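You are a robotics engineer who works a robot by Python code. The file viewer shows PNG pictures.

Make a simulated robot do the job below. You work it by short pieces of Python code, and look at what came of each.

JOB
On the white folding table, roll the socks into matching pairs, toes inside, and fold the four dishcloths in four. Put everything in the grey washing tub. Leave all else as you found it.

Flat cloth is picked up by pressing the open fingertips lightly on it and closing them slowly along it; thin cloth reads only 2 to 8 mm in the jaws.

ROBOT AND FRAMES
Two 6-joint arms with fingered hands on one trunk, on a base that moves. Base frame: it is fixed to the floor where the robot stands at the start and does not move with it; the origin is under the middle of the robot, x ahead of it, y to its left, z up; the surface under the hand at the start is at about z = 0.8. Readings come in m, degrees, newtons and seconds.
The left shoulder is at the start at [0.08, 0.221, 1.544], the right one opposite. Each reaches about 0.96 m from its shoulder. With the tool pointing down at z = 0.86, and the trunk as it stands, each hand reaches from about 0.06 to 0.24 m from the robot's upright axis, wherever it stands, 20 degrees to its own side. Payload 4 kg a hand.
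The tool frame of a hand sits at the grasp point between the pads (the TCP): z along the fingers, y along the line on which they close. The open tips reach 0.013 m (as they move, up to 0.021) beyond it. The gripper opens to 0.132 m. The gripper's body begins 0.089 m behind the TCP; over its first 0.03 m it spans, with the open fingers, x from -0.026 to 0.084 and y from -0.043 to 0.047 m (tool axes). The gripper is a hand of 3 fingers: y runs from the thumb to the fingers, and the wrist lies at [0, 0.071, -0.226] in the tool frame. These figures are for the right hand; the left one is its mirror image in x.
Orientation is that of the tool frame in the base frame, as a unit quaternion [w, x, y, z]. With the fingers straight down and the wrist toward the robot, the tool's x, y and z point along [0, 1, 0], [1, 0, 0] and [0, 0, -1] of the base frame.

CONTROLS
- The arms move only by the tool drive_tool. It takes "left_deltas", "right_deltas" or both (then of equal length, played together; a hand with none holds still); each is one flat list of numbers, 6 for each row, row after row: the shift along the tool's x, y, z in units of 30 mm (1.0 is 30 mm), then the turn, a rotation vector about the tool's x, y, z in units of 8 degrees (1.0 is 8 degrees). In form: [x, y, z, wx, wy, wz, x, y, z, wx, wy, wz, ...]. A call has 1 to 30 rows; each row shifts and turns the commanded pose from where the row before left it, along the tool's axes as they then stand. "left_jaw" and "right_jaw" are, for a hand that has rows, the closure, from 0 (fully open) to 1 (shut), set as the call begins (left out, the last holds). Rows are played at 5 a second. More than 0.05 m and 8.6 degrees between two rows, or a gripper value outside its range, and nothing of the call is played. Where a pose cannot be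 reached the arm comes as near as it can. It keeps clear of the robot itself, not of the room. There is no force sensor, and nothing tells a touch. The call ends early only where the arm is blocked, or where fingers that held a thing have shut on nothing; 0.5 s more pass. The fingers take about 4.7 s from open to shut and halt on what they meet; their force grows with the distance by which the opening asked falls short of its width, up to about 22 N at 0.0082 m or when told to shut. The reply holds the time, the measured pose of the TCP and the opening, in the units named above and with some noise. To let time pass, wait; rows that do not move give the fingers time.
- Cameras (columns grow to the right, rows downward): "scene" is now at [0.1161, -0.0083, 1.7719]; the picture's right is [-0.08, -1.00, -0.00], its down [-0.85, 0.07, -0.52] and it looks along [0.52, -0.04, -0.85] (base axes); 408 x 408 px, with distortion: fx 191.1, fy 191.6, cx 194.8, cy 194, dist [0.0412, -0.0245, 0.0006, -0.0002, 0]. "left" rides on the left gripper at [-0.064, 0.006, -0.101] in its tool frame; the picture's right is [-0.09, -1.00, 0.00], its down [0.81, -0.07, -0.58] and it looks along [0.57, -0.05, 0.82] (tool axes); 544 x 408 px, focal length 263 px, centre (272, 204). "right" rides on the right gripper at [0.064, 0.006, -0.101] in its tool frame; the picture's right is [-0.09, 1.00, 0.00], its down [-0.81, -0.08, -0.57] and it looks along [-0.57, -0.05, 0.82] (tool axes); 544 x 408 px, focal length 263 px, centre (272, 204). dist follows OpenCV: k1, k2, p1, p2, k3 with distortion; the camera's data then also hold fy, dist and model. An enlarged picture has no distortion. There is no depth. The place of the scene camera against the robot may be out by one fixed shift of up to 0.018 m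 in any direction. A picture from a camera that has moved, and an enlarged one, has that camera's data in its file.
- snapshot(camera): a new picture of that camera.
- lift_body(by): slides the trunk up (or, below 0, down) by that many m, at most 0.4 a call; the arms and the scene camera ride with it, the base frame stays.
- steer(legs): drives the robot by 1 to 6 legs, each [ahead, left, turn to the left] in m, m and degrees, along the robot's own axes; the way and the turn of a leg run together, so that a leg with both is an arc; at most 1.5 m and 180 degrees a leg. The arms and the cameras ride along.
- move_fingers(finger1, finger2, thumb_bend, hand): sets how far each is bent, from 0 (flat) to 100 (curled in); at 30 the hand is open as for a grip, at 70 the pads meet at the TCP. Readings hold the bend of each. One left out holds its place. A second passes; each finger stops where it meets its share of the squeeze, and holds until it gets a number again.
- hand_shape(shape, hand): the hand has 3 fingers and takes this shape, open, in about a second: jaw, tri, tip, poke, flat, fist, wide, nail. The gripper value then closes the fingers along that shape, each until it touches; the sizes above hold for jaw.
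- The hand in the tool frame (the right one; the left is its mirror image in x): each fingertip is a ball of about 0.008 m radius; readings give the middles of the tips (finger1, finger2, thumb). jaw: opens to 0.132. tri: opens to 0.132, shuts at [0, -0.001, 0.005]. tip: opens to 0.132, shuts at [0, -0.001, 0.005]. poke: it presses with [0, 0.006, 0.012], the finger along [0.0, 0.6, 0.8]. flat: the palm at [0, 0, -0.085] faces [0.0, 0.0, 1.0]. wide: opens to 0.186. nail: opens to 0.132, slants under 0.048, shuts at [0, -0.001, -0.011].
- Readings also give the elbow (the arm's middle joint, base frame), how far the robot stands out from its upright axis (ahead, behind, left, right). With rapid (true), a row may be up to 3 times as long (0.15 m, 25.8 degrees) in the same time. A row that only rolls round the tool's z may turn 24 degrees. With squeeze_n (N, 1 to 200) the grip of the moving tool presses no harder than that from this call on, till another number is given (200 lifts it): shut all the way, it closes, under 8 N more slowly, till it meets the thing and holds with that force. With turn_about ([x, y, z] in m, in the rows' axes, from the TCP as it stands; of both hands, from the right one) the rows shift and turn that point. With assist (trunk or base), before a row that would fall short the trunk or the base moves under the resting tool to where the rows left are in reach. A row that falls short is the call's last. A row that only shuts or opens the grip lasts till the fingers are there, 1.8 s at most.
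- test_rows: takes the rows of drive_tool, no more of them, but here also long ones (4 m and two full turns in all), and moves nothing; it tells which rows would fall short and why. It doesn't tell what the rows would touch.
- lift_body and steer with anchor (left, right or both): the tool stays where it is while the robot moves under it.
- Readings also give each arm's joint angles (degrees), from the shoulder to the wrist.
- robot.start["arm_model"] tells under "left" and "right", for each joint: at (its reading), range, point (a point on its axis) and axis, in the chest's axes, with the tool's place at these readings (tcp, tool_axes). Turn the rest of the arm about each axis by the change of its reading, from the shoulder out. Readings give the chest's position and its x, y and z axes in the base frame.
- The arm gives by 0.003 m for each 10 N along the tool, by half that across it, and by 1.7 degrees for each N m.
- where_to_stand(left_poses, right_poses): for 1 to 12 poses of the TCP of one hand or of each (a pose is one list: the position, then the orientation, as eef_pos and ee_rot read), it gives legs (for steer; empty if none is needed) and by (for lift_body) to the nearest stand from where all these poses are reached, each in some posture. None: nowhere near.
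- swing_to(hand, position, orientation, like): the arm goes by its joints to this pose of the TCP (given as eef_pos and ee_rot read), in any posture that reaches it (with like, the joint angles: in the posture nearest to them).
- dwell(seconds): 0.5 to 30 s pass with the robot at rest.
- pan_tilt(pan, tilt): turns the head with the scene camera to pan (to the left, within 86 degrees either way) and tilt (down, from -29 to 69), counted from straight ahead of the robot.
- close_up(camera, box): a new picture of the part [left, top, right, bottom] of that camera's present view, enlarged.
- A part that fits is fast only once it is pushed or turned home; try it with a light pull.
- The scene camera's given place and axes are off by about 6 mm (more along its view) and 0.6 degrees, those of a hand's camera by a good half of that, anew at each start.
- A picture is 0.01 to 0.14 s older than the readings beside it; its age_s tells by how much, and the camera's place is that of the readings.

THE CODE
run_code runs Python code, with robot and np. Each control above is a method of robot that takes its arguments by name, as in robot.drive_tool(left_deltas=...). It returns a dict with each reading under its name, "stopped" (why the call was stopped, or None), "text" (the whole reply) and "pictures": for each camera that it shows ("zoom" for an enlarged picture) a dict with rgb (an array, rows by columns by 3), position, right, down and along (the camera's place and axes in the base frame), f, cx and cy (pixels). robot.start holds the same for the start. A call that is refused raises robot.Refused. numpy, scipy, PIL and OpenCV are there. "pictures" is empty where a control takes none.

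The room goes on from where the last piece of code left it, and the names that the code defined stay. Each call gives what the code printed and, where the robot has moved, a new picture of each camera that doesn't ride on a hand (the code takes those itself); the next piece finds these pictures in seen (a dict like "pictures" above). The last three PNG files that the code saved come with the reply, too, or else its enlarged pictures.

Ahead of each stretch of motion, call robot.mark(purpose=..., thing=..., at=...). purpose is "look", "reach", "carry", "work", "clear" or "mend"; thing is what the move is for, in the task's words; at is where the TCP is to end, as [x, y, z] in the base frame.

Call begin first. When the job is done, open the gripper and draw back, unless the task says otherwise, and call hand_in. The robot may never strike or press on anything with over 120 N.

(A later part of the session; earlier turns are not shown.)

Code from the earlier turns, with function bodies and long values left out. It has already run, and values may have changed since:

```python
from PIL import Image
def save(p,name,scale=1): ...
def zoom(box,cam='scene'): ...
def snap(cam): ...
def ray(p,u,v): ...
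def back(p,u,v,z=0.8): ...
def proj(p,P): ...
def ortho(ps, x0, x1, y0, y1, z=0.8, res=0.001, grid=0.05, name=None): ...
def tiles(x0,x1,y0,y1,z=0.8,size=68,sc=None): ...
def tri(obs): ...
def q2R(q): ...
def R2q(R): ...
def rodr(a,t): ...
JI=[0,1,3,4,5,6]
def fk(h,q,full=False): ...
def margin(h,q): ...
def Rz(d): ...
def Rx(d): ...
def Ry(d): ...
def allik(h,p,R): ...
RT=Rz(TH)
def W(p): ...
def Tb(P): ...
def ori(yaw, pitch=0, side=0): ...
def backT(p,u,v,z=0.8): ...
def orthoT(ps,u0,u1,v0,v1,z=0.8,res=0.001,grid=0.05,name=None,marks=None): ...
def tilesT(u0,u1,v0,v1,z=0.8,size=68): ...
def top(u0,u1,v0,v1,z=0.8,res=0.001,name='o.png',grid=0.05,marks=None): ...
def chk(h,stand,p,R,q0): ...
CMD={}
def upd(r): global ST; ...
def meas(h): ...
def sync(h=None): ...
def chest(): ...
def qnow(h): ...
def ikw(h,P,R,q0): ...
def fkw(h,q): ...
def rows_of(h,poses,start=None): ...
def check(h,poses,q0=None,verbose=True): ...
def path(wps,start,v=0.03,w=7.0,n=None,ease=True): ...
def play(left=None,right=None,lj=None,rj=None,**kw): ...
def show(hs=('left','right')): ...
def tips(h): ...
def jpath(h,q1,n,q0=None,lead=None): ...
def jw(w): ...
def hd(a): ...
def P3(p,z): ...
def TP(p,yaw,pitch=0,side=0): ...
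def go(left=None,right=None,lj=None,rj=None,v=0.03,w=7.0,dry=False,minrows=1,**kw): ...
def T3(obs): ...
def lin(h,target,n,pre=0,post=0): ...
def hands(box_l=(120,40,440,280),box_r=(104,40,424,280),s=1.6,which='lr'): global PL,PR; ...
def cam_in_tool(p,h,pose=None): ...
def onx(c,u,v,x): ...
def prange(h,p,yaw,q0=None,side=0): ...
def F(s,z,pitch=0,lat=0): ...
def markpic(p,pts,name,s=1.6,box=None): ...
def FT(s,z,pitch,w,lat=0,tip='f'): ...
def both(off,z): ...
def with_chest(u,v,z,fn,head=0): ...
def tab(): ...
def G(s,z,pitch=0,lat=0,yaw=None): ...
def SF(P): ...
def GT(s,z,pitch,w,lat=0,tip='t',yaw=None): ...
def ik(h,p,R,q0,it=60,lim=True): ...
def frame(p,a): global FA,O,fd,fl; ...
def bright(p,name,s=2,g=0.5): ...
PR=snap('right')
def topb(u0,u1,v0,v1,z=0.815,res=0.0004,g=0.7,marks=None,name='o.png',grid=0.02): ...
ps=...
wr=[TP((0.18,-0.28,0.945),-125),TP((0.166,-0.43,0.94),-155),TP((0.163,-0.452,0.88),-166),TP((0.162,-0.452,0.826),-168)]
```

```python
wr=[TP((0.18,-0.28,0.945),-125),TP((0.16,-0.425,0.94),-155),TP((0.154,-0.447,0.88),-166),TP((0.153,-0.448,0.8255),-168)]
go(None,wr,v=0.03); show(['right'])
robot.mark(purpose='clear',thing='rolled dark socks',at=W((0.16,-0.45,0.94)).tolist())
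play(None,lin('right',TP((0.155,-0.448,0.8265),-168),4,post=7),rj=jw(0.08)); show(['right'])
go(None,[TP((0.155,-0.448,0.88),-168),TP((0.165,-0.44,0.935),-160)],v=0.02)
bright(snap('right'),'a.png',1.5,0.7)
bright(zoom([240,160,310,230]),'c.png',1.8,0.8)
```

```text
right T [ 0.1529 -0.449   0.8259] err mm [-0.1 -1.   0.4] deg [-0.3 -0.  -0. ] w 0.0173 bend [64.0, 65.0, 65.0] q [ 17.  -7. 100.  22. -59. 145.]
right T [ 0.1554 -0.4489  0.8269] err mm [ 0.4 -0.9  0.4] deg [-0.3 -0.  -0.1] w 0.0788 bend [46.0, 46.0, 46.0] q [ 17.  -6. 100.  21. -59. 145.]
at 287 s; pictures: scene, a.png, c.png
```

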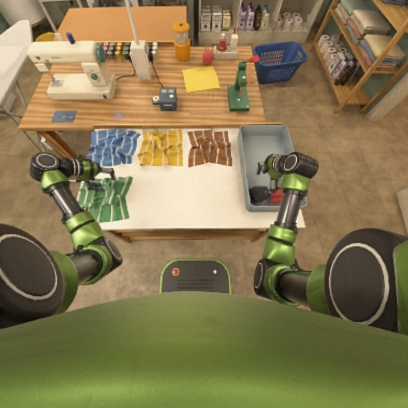

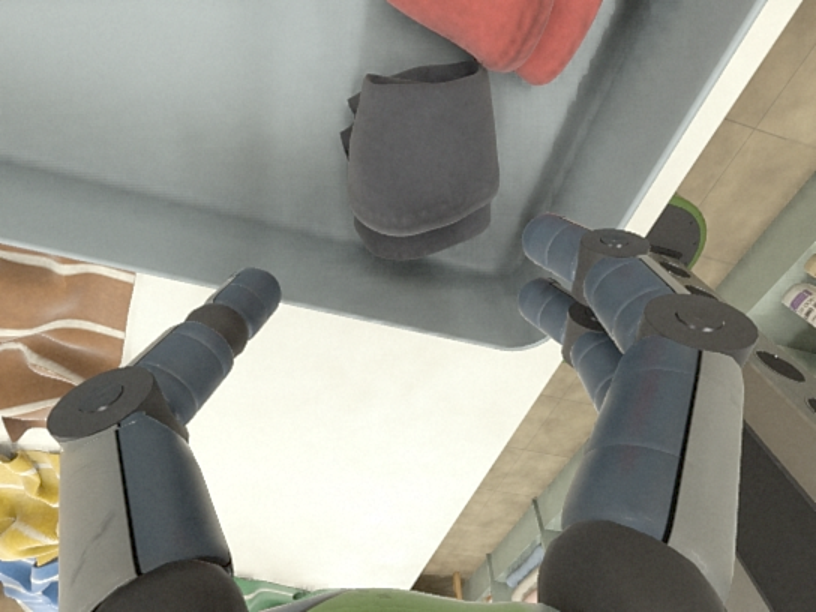

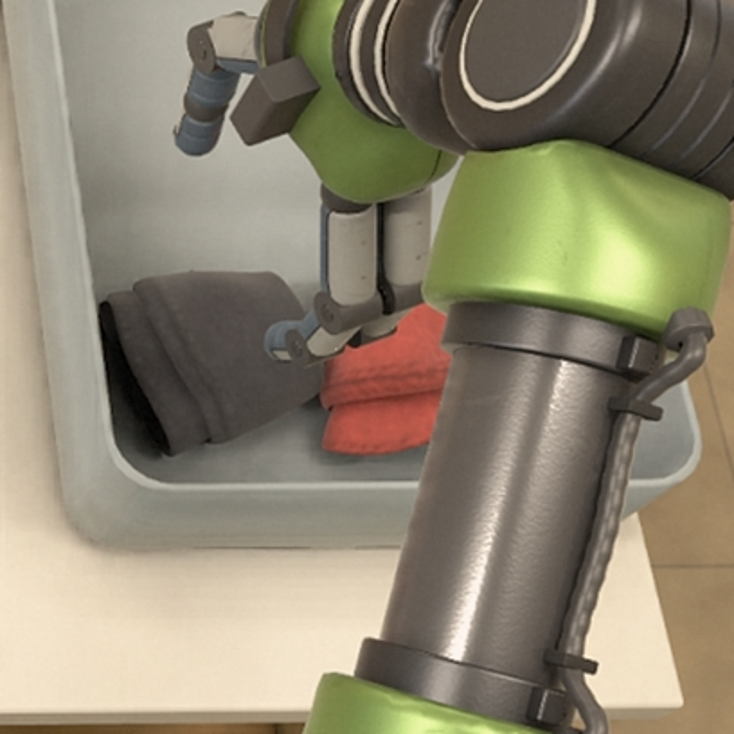

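```python
top(0.28,0.60,-0.38,0.20,z=0.802,res=0.0005,grid=0.02,name='a.png');
top(-0.02,0.60,0.12,0.48,z=0.802,res=0.0006,grid=0.05,name='b.png');
PL=snap('left'); save(PL,'c.png',1.6)
```

```text
at 287 s; pictures: a.png, b.png, c.png
```

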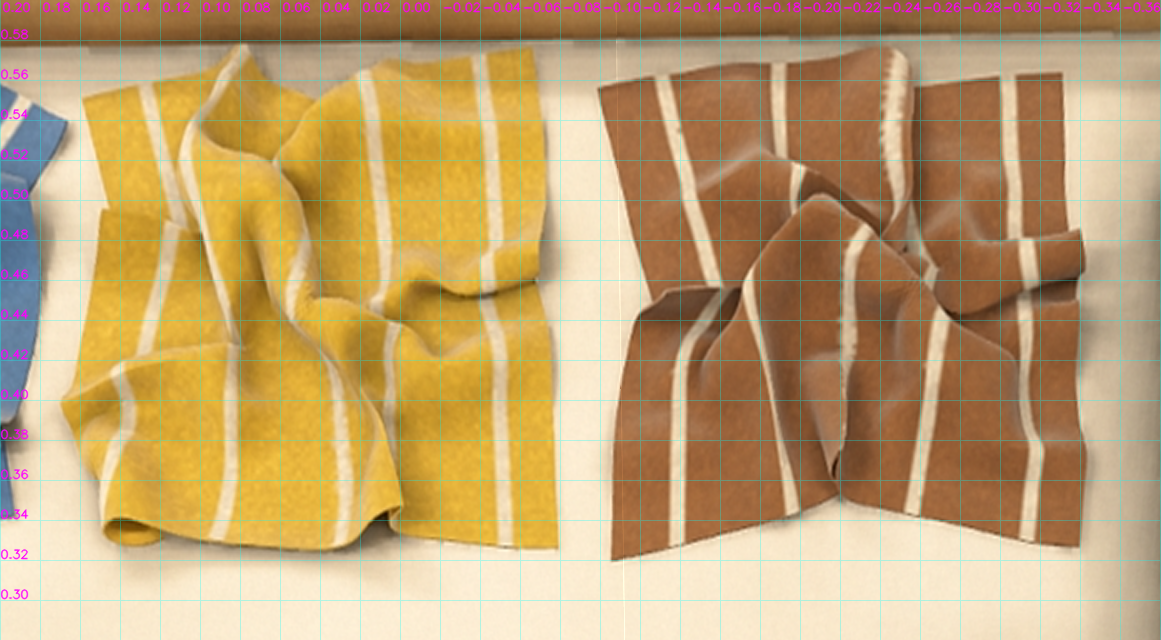

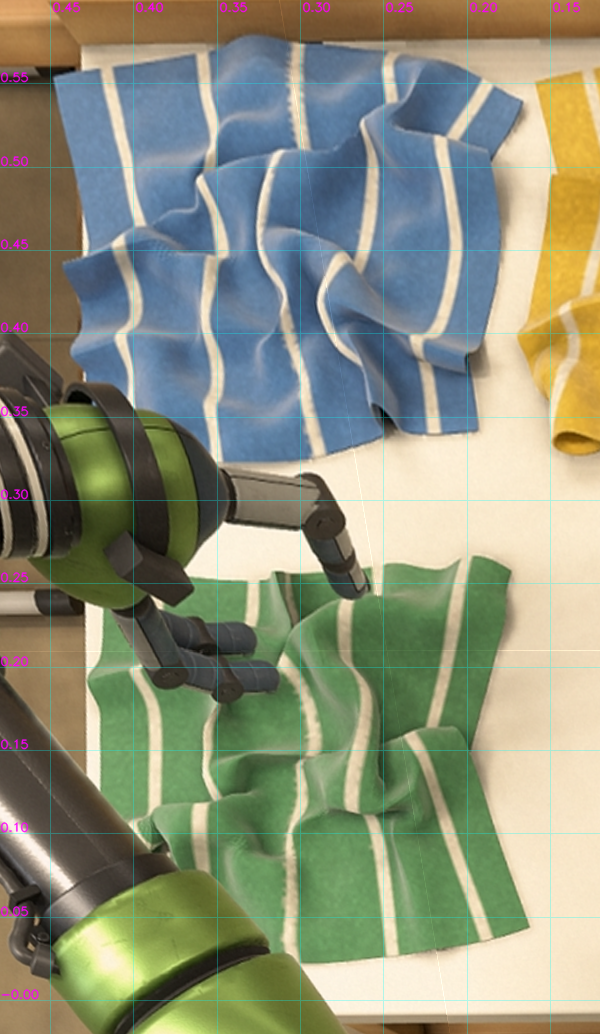

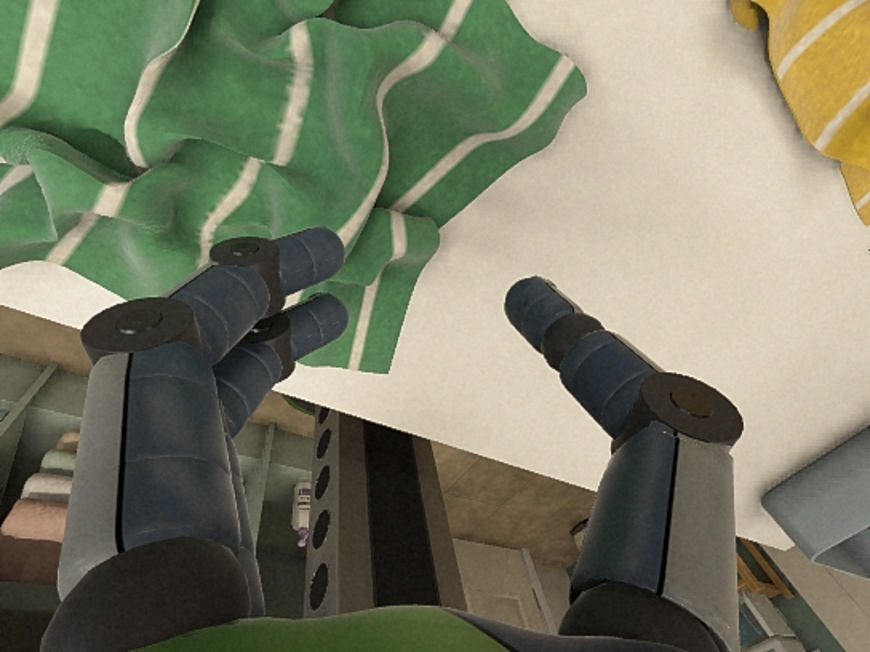

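```python
qLp=np.array([0,0,0,90,40,-70,100.])
def pair(u,vc,half,z,yaw,pitch=0,tilt=0):
    return TP((u,vc+half,z),yaw,pitch,tilt),TP((u,vc-half,z),-yaw,pitch,-tilt)
def rep(nm,pp):
    s=nm
    for h,t in zip(('left','right'),pp):
        q,e=ikw(h,*t,qLp); s+=' | %s %s m%d %s'%(h,np.round(q[JI]).astype(int),margin(h,q),'' if e<1e-3 else 'X%.3f'%e)
    print(s)
rep('pick',(TP((0.341,-0.137,0.814),105),TP((0.345,-0.309,0.814),-105)))
rep('pick120',(TP((0.341,-0.137,0.814),120),TP((0.345,-0.309,0.814),-105)))
for yaw,pi,ti in [(105,0,0),(105,0,20),(120,0,0),(120,10,15),(130,10,0),(135,10,0)]:
    rep('hang %d %d %d'%(yaw,pi,ti),pair(0.14,-0.14,0.105,1.09,yaw,pi,ti))
rep('mid',pair(0.29,-0.14,0.105,0.96,115))
rep('end',pair(0.15,-0.14,0.105,0.825,105))
print(RT.T@ori(105,0,20)[:,2])
```

```text
pick | left [-15  41  30  42 -56 100] m27  | right [  2  35  39  42 -70  90] m37 
pick120 | left [-16  35  40  36 -50 118] m37  | right [  2  35  39  42 -70  90] m37 
hang 105 0 0 | left [  -7   11  127   40 -114  137] m1  | right [  -8   11  127   40 -113  137] m1 
hang 105 0 20 | left [ -13    0  138   27 -100  124] m9  | right [ -13    0  138   27 -100  125] m9 
hang 120 0 0 | left [  -9    9  130   32 -108  147] m7  | right [  -9    9  130   32 -108  147] m7 
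hang 120 10 15 | left [-10  -3 139  27 -90 138] m7  | right [-11  -3 139  27 -89 138] m7 
hang 130 10 0 | left [ -6   2 135  32 -95 151] m12  | right [ -6   2 135  32 -95 152] m12 
hang 135 10 0 | left [ -7   1 136  28 -93 155] m11  | right [ -7   1 136  28 -93 155] m11 
mid | left [ -6  20  88  34 -86 125] m28  | right [ -6  21  88  34 -86 126] m29 
end | left [ -7  -1  93  37 -78 109] m37  | right [ -7  -1  93  38 -78 109] m37 
[ 0.3304  0.0885 -0.9397]
at 287 s; pictures: none, as the robot has not moved
```

```python
gL=np.array([0.347,-0.137,0]); gR=np.array([0.352,-0.309,0]); YL,YR=105,-102
robot.mark(purpose='reach',thing='brown dishcloth',at=W(P3(gR,0.814)).tolist())
go([TP((0.27,0.02,0.91),112,4),TP(P3(gL,0.865),YL),TP(P3(gL,0.84),YL)],[TP((0.24,-0.36,0.945),-130),TP((0.335,-0.315,0.895),-106),TP(P3(gR,0.84),YR)],lj=jw(0.03),rj=jw(0.03)); show()
def both_views(z=0.802,r=0.07):
    global PL,PR
    PL=snap('left');PR=snap('right'); ims=[]
    for h,p in (('left',PL),('right',PR)):
        c=Tb(meas(h)[0]); u0=round(c[0]-r,2); v0=round(c[1]-r,2)
        orthoT(p,u0,u0+2*r,v0,v0+2*r,z=z,res=0.0003,grid=0.02,name='t.png',marks=tips(h)); ims.append(np.array(Image.open('t.png'))[:int(2*r/0.0003)-1,:int(2*r/0.0003)-1])
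    import os; os.remove('t.png')
    Image.fromarray(np.hstack(ims)).save('a.png')
both_views()
```

```text
left T [ 0.347  -0.1383  0.8395] err mm [ 0.  -1.3 -0.5] deg [-0.1 -0.  -0.3] w 0.0301 bend [61.0, 61.0, 61.0] q [-15.  37.  42.  39. -62. 106.]
right T [ 0.3522 -0.3094  0.8401] err mm [ 0.2 -0.4  0.1] deg [-0.  -0.1  0.1] w 0.0301 bend [61.0, 61.0, 61.0] q [  2.  34.  47.  41. -76.  92.]
at 291 s; pictures: scene, a.png
```

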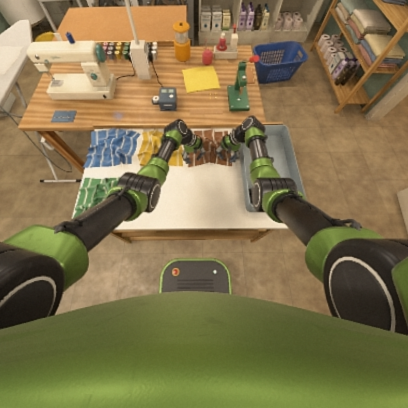

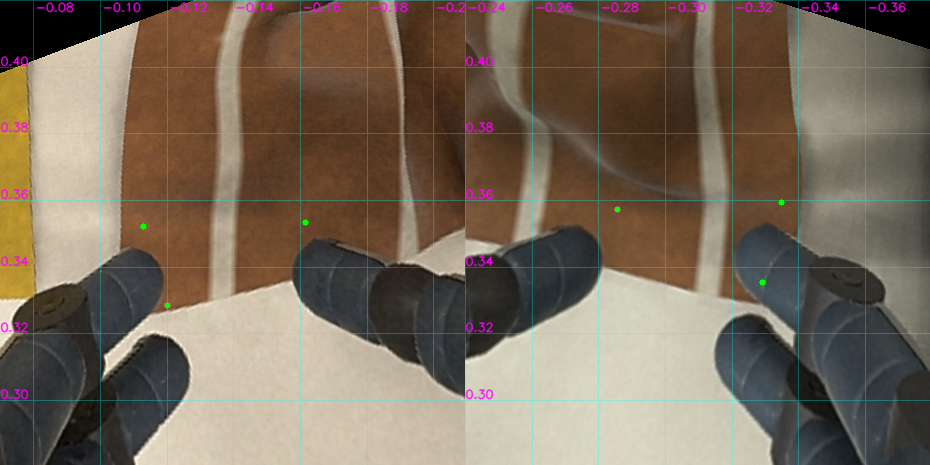

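```python
gL=gL+np.array([0.004,0.001,0])
go([TP(P3(gL,0.821),YL),TP(P3(gL,0.8138),YL)],[TP(P3(gR,0.821),YR),TP(P3(gR,0.8138),YR)],v=0.009); show()
gL2=gL+0.013*hd(YL-180); gR2=gR+0.013*hd(YR+180)
play(lin('left',TP(P3(gL2,0.8138),YL),5,post=2),lin('right',TP(P3(gR2,0.8138),YR),5,post=2),lj=1,rj=1); show()
hands((140,60,400,260),(140,60,400,260),s=1.4)
```

```text
left T [ 0.352 -0.137  0.815] err mm [ 1.  -1.   1.2] deg [ 0.  -0.1 -0.3] w 0.0303 bend [61.0, 61.0, 61.0] q [-14.  43.  27.  43. -55.  99.]
right T [ 0.3521 -0.3097  0.8155] err mm [ 0.1 -0.7  1.7] deg [ 0.   0.1 -0. ] w 0.0301 bend [61.0, 61.0, 61.0] q [  2.  37.  38.  42. -71.  88.]
left T [ 0.356  -0.1487  0.816 ] err mm [ 1.6 -0.2  2.2] deg [ 0.  -0.2 -0.4] w 0.0 bend [70.0, 70.0, 70.0] q [-16.  47.  18.  45. -51.  96.]
right T [ 0.3555 -0.2968  0.816 ] err mm [ 0.7 -0.5  2.2] deg [ 0.1  0.1 -0. ] w 0.0 bend [69.0, 71.0, 70.0] q [  0.  38.  36.  42. -70.  88.]
at 295 s; pictures: scene, a.png, b.png
```

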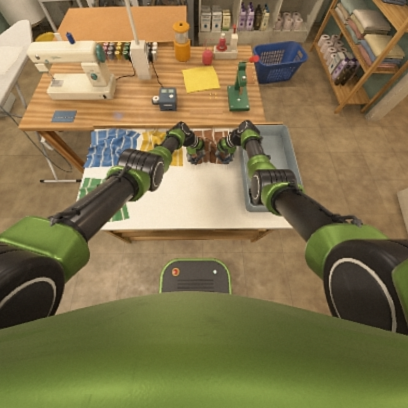

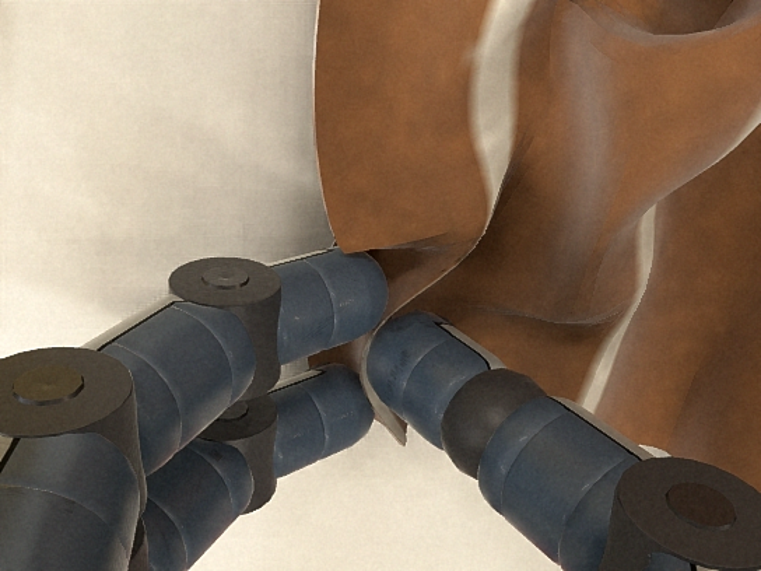

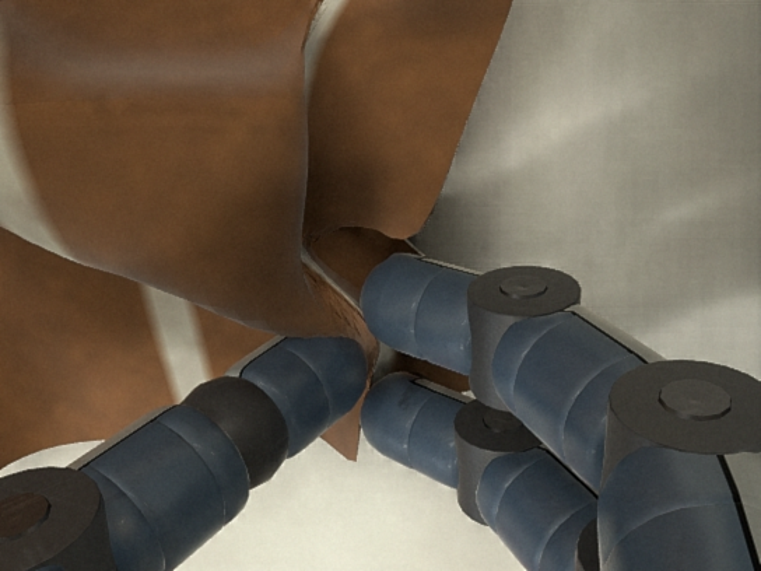

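```python
robot.mark(purpose='work',thing='fold the brown dishcloth',at=W((0.15,-0.27,0.825)).tolist())
w=[pair(0.352,-0.222,0.08,0.86,105),pair(0.325,-0.215,0.093,0.96,110),pair(0.25,-0.195,0.097,1.075,117,3,5),pair(0.17,-0.17,0.097,1.10,120,5,6)]
go([a[0] for a in w],[a[1] for a in w],v=0.025); show()
hands(None,None,s=1.3); save(zoom([150,120,260,230]),'c.png',2)
```

```text
left T [ 0.1694 -0.0737  1.0993] err mm [-0.6 -0.7 -0.7] deg [-0.   0.  -0.1] w 0.0 bend [71.0, 71.0, 70.0] q [-14.   9. 130.  27. -99. 146.]
right T [ 0.1702 -0.2683  1.1006] err mm [ 0.2 -1.3  0.6] deg [ 0.  -0.1 -0.3] w 0.0 bend [70.0, 71.0, 70.0] q [  -5.    8.  131.   34. -103.  141.]
at 301 s; pictures: scene, a.png, b.png, c.png
```

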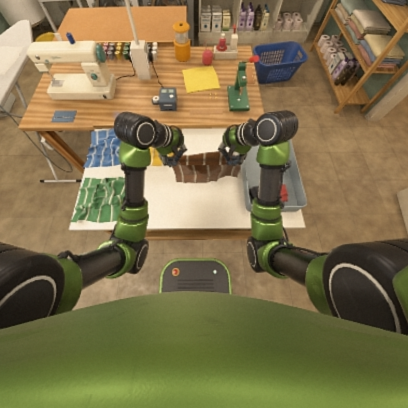

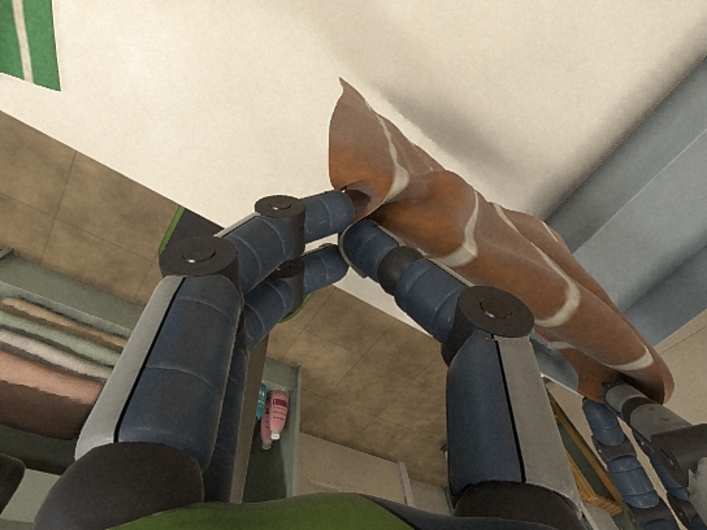

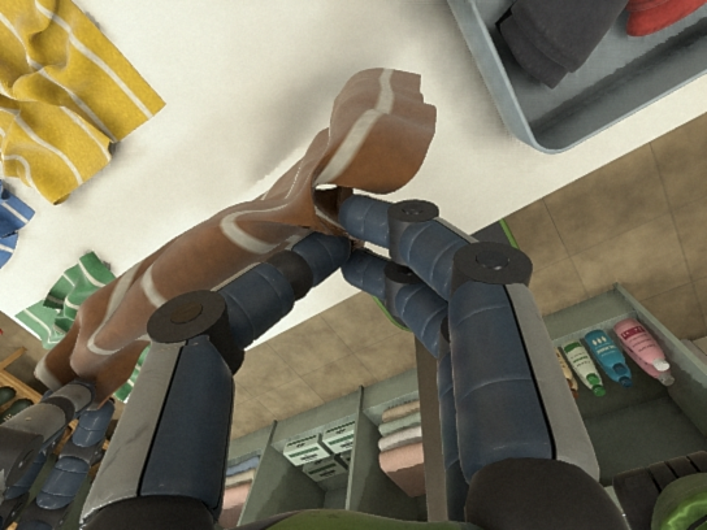

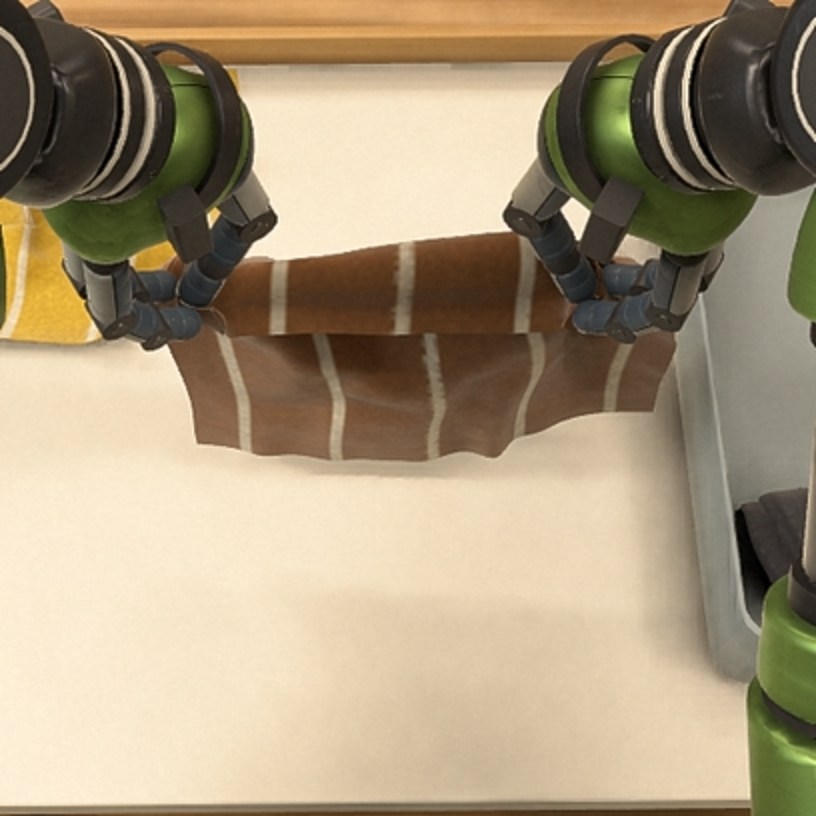

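```python
Z1=zoom([150,120,260,230])
print('BL',T3([(Z1,197/2,442/2),(PL,340/1.3,77/1.3)]))
print('BR',T3([(Z1,654/2,411/2),(PR,420/1.3,73/1.3)]),T3([(Z1,654/2,411/2),(PR,436/1.3,107/1.3)]))
for x in (275,403,523): print(backT(Z1,x/2,333/2,1.09))
```

```text
BL (array([ 0.2171, -0.0541,  0.8561]), array([0.8, 0.8]))
BR (array([ 0.1958, -0.3268,  0.9376]), array([3.8, 3.8])) (array([ 0.1767, -0.3212,  0.9702]), array([0.9, 0.9]))
[ 0.1512 -0.115   1.09  ]
[ 0.1513 -0.1758  1.09  ]
[ 0.1513 -0.2329  1.09  ]
at 305 s; pictures: 457_zoom.png
```

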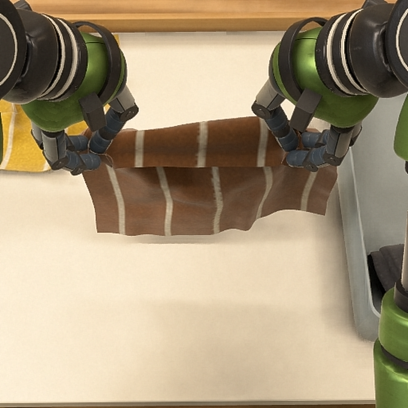

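```python
w=[pair(0.115,-0.17,0.097,1.08,122,5,6),pair(0.11,-0.17,0.097,1.05,120,4,6),pair(0.14,-0.17,0.097,1.022,117,3,5),pair(0.195,-0.17,0.097,0.978,112,0,2),pair(0.245,-0.17,0.097,0.932,107,0,0)]
go([a[0] for a in w],[a[1] for a in w],v=0.016,dry=True)
go([a[0] for a in w],[a[1] for a in w],v=0.016); show()
hands(None,None,s=1.3); top(0.08,0.36,-0.38,0.04,z=0.802,res=0.0005,grid=0.02);
```

```text
left rows 18 min margin 10 max joint step 4 bad [] end q [-10.  15.  92.  35. -86. 121.]
right rows 18 min margin 9 max joint step 4 bad [] end q [ -3.  14.  93.  37. -90. 116.]
left T [ 0.2446 -0.0736  0.9306] err mm [-0.4 -0.6 -1.4] deg [-0.1 -0.2 -0.1] w 0.0 bend [71.0, 71.0, 70.0] q [-10.  14.  93.  35. -86. 122.]
right T [ 0.2457 -0.2675  0.9319] err mm [ 0.7 -0.5 -0.1] deg [-0.  -0.1 -0.2] w 0.0 bend [71.0, 71.0, 70.0] q [ -4.  14.  94.  37. -91. 116.]
at 316 s; pictures: scene, a.png, b.png, o.png
```

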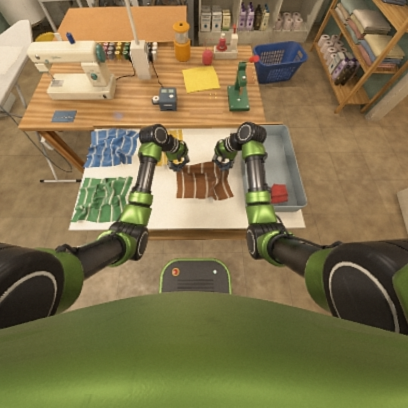

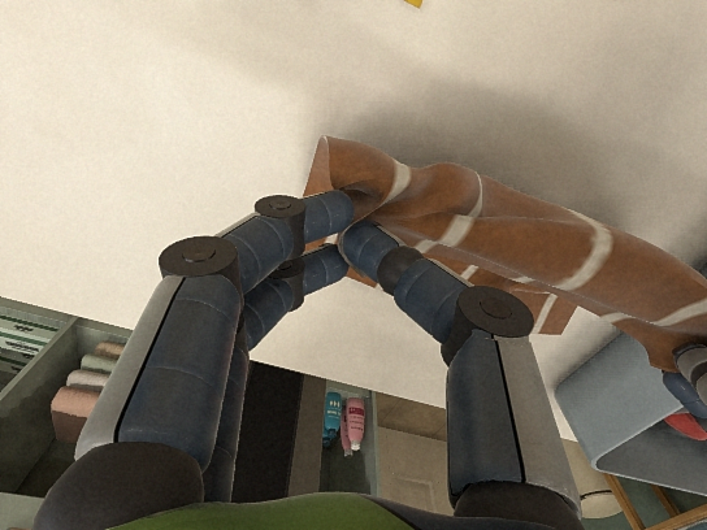

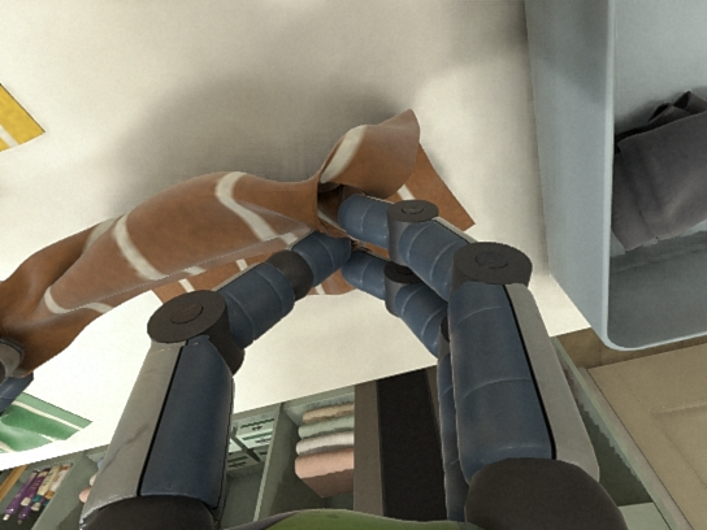

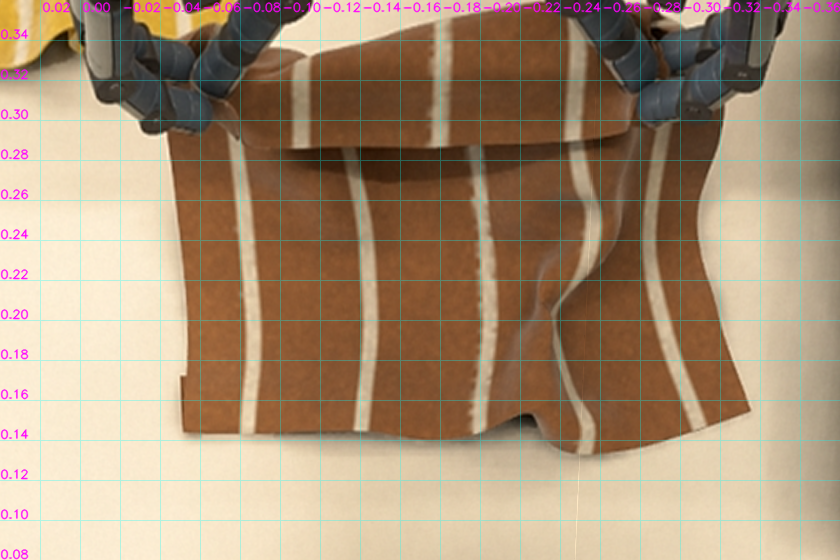

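```python
save(zoom([172,182,206,204]),'a.png',2); save(zoom([204,182,238,204]),'b.png',2); save(zoom([250,190,420,290],'right'),'c.png',1.6)
```

```text
at 316 s; pictures: a.png, b.png, c.png
```

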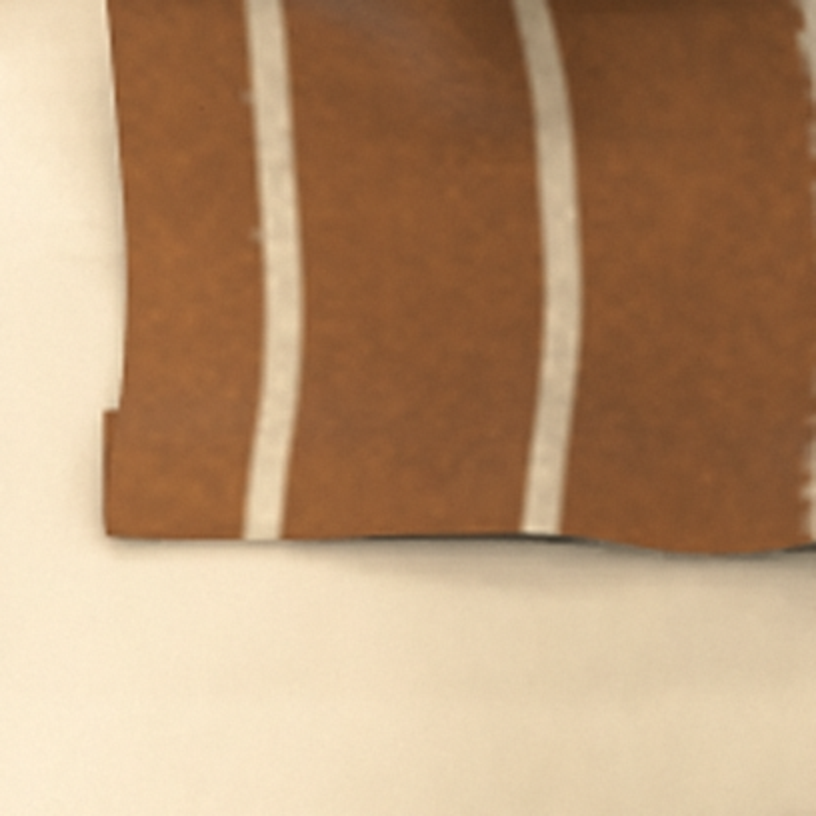

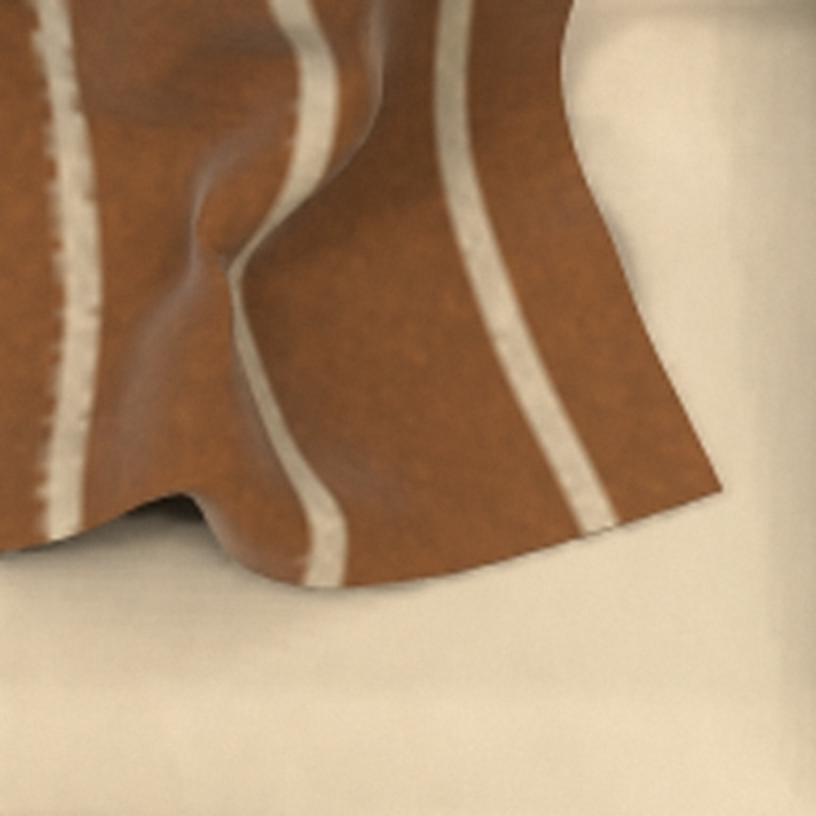

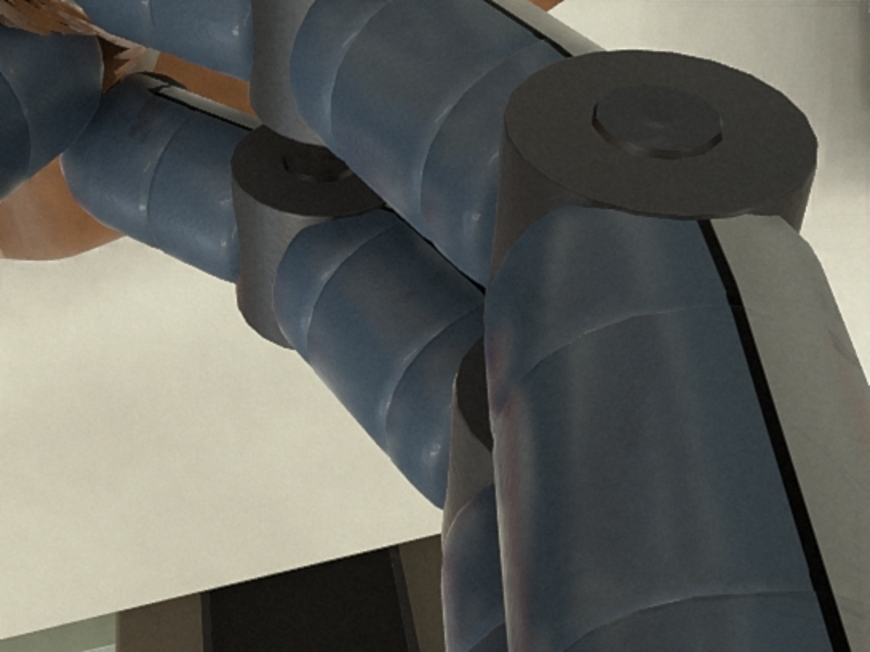

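```python
robot.mark(purpose='mend',thing='tucked edge of the brown dishcloth',at=W((0.25,-0.27,0.935)).tolist())
w=[pair(0.175,-0.165,0.097,1.02,116,3,5),pair(0.075,-0.16,0.097,1.088,124,8,8)]
go([a[0] for a in w],[a[1] for a in w],v=0.025,dry=True)
go([a[0] for a in w],[a[1] for a in w],v=0.025); show()
hands(None,None,s=1.3); Z1=zoom([160,150,250,240]); save(Z1,'c.png',2)
```

```text
left rows 11 min margin 1 max joint step 6 bad [] end q [-18.  -8. 146.  22. -93. 150.]
right rows 11 min margin 0 max joint step 6 bad [] end q [-10. -10. 147.  28. -95. 144.]
left T [ 0.0746 -0.0637  1.0864] err mm [-0.4 -0.7 -1.6] deg [ 0.1 -0.2  0.2] w 0.0 bend [71.0, 71.0, 70.0] q [-18.  -9. 146.  22. -92. 150.]
right T [ 0.0775 -0.2575  1.0876] err mm [ 2.5 -0.5 -0.4] deg [-0.2 -0.3 -0.5] w 0.0 bend [71.0, 71.0, 70.0] q [-10.  -9. 147.  28. -96. 144.]
at 321 s; pictures: scene, a.png, b.png, c.png
```

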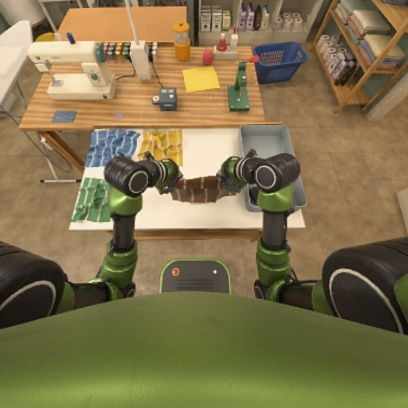

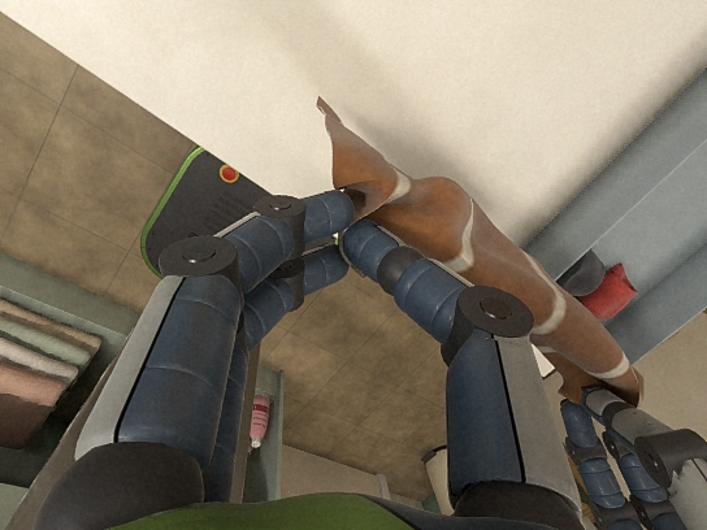

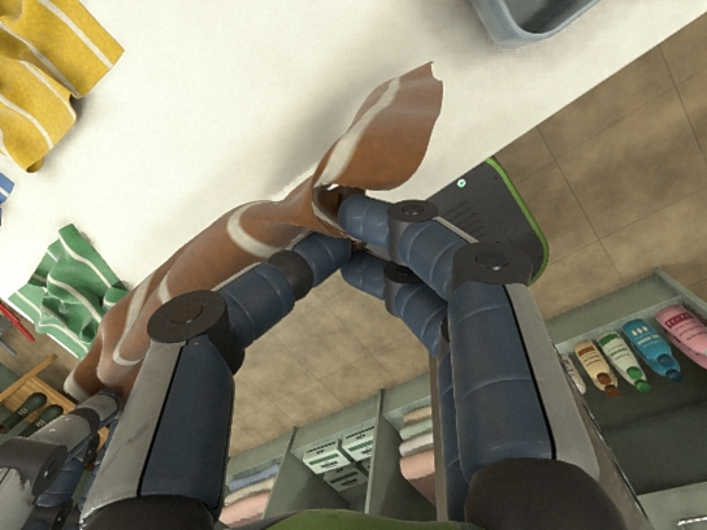

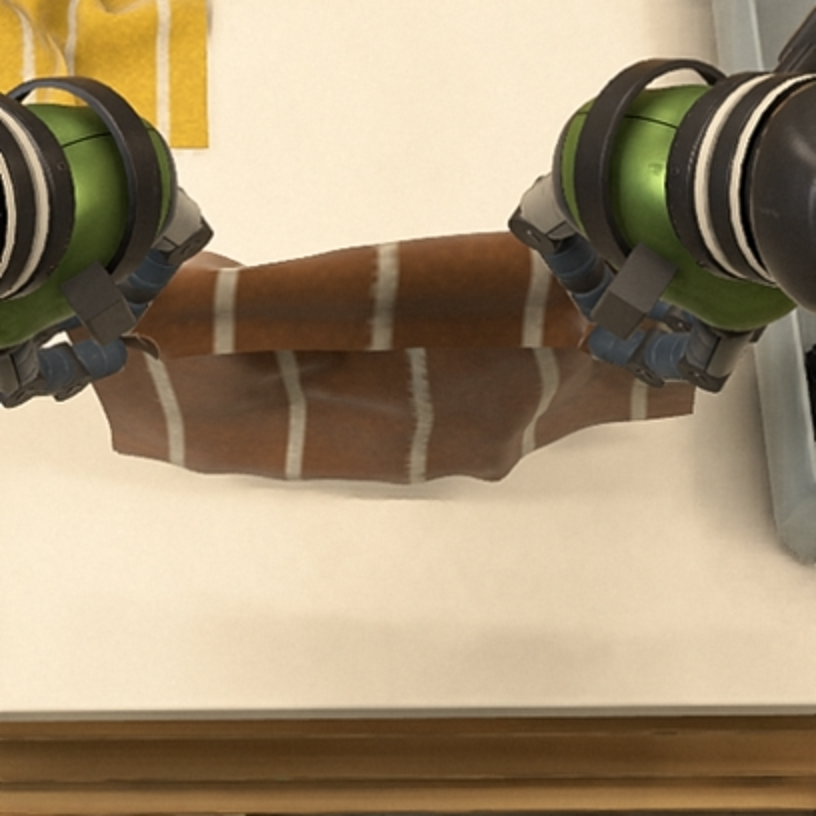

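```python
robot.mark(purpose='work',thing='fold the brown dishcloth',at=W((0.17,-0.27,0.825)).tolist())
w=[pair(0.082,-0.16,0.097,1.058,122,6,7),pair(0.15,-0.16,0.097,1.03,117,3,5),pair(0.205,-0.16,0.097,0.992,112,0,2),pair(0.252,-0.16,0.097,0.938,107,0,0)]
go([a[0] for a in w],[a[1] for a in w],v=0.02); show()
hands(None,None,s=1.3); top(0.08,0.36,-0.38,0.04,z=0.802,res=0.0005,grid=0.02);
```

```text
left T [ 0.2512 -0.0641  0.9371] err mm [-0.8 -1.1 -0.9] deg [-0.2  0.1 -0. ] w 0.0 bend [71.0, 71.0, 70.0] q [ -9.  15.  92.  35. -88. 121.]
right T [ 0.2526 -0.2574  0.9383] err mm [ 0.6 -0.4  0.3] deg [ 0.2 -0.3  0. ] w 0.0 bend [71.0, 71.0, 70.0] q [ -5.  15.  93.  37. -90. 118.]
at 326 s; pictures: scene, a.png, b.png, o.png
```

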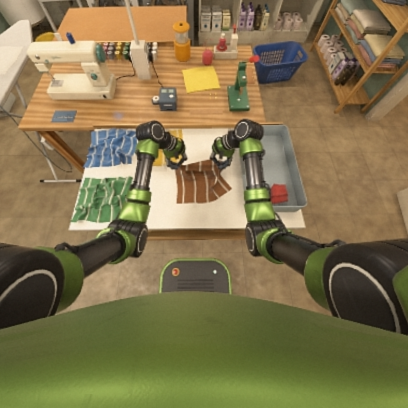

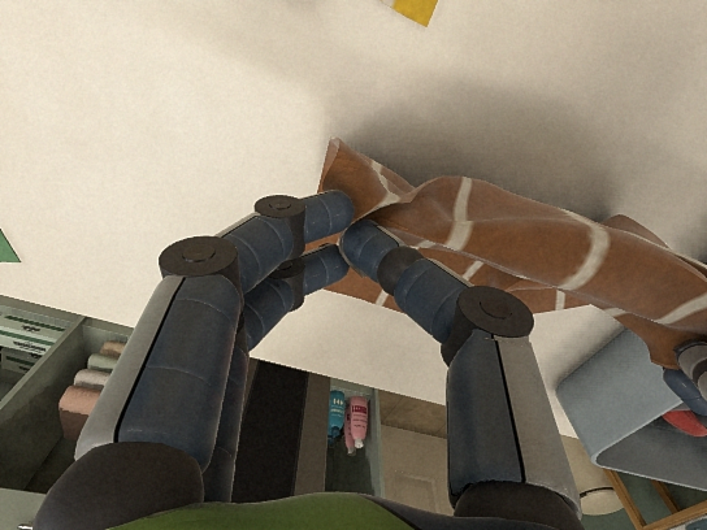

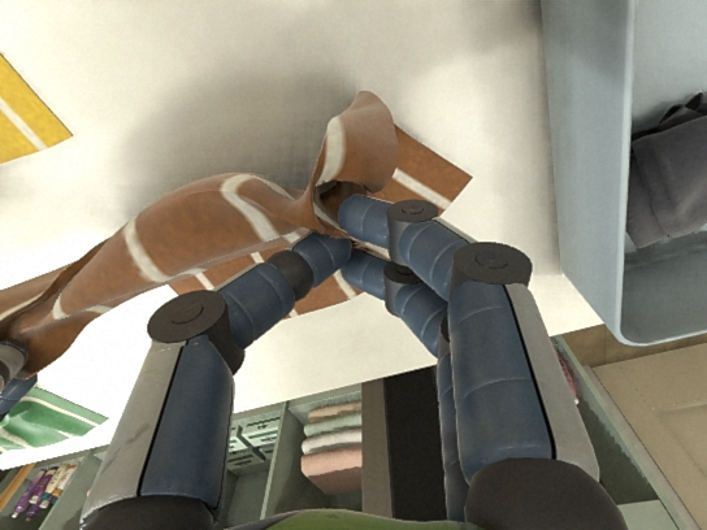

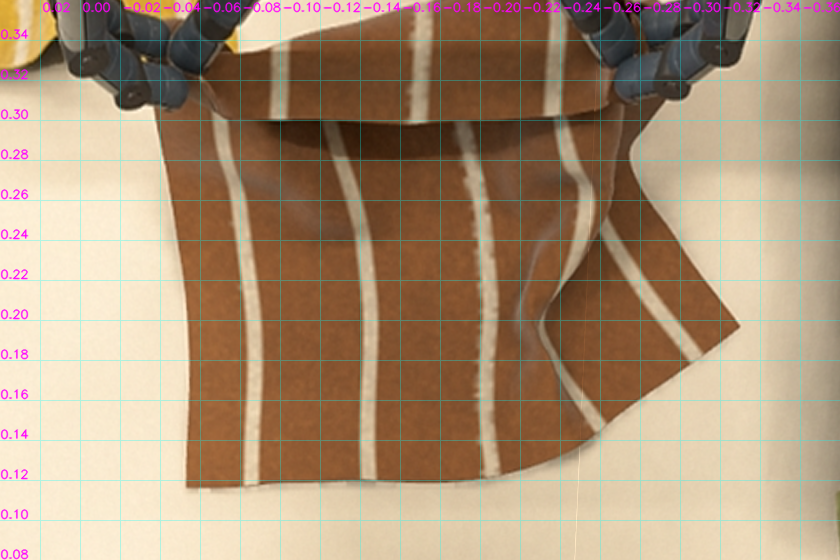

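```python
robot.mark(purpose='mend',thing='pleat in the brown dishcloth',at=W((0.40,-0.265,0.93)).tolist())
w=[pair(0.33,-0.162,0.097,0.93,106,0,5),pair(0.405,-0.168,0.097,0.93,105,0,12)]
go([a[0] for a in w],[a[1] for a in w],v=0.02); show()
hands(None,None,s=1.3); top(0.08,0.40,-0.38,0.04,z=0.802,res=0.0005,grid=0.02);
```

```text
left T [ 0.4048 -0.0715  0.9298] err mm [-0.2 -0.5 -0.2] deg [0.1 0.  0. ] w 0.0 bend [71.0, 71.0, 70.0] q [ -9.  34.  62.  34. -70. 105.]
right T [ 0.4056 -0.2651  0.9304] err mm [ 0.6 -0.1  0.4] deg [ 0. -0.  0.] w 0.0 bend [71.0, 71.0, 70.0] q [ -4.  33.  63.  36. -74. 101.]
at 331 s; pictures: scene, a.png, b.png, o.png
```

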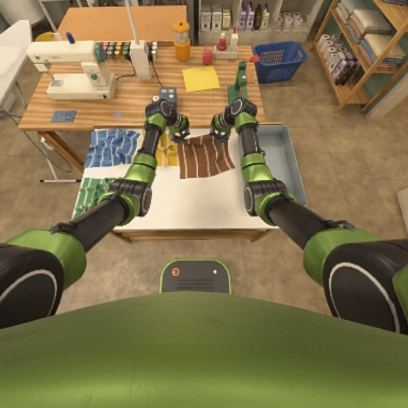

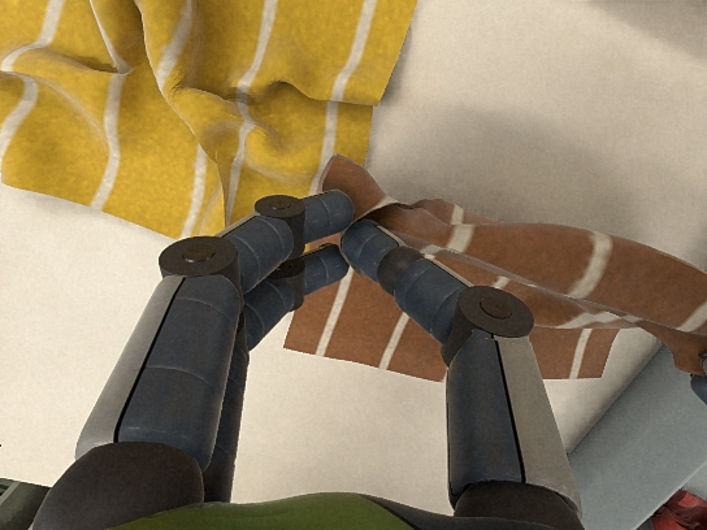

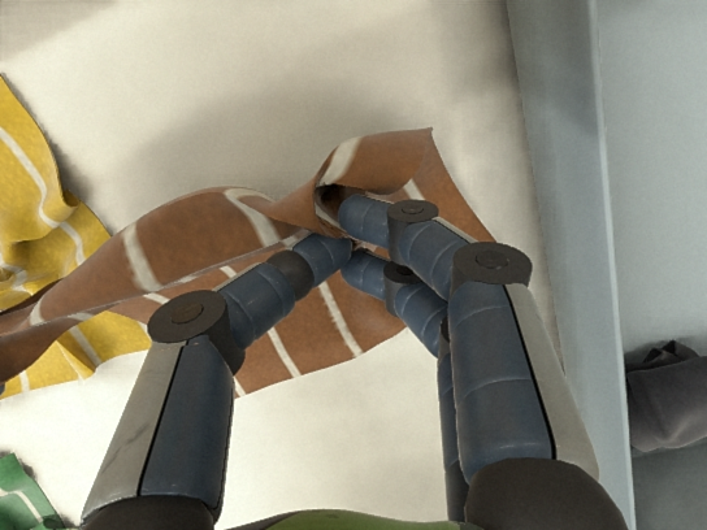

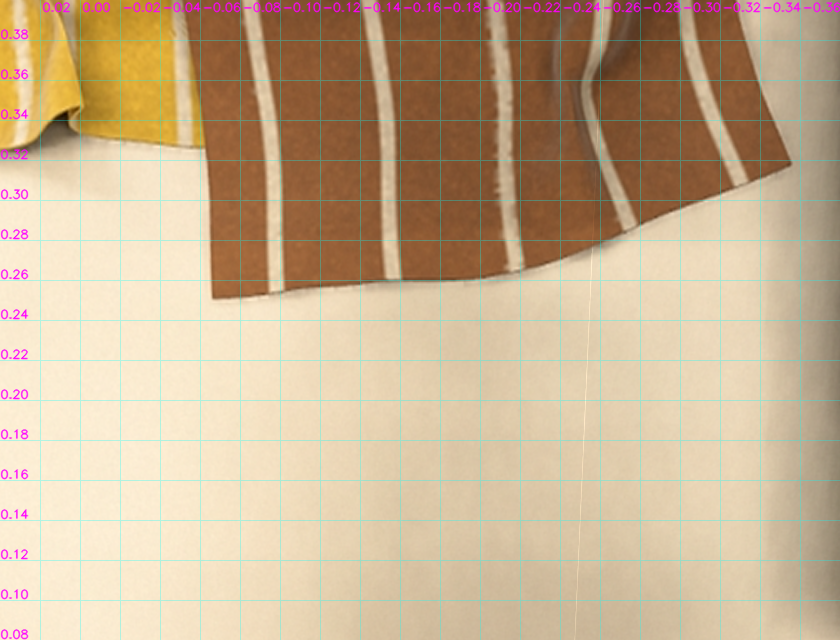

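```python
robot.mark(purpose='work',thing='fold the brown dishcloth',at=W((0.321,-0.302,0.817)).tolist())
wl=[TP((0.385,-0.088,0.905),103,0,8),TP((0.335,-0.105,0.872),101,0,3),TP((0.30,-0.111,0.848),100)]
wr=[TP((0.403,-0.280,0.905),-97,0,-8),TP((0.372,-0.295,0.872),-89,0,-3),TP((0.342,-0.300,0.848),-84)]
go(wl,wr,v=0.015); show()
hands(None,None,s=1.3); top(0.16,0.48,-0.40,0.0,z=0.802,res=0.0005,grid=0.02,marks=np.vstack([tips('left'),tips('right')]));
```

```text
left T [ 0.3002 -0.112   0.8473] err mm [ 0.2 -1.  -0.7] deg [ 0.2 -0.1 -0.1] w 0.0 bend [71.0, 71.0, 70.0] q [-13.  26.  62.  38. -73. 106.]
right T [ 0.3432 -0.2999  0.8484] err mm [1.2 0.1 0.4] deg [-0.1 -0.3 -0.1] w 0.0 bend [71.0, 71.0, 70.0] q [  1.  37.  43.  40. -87.  78.]
at 336 s; pictures: scene, a.png, b.png, o.png
```

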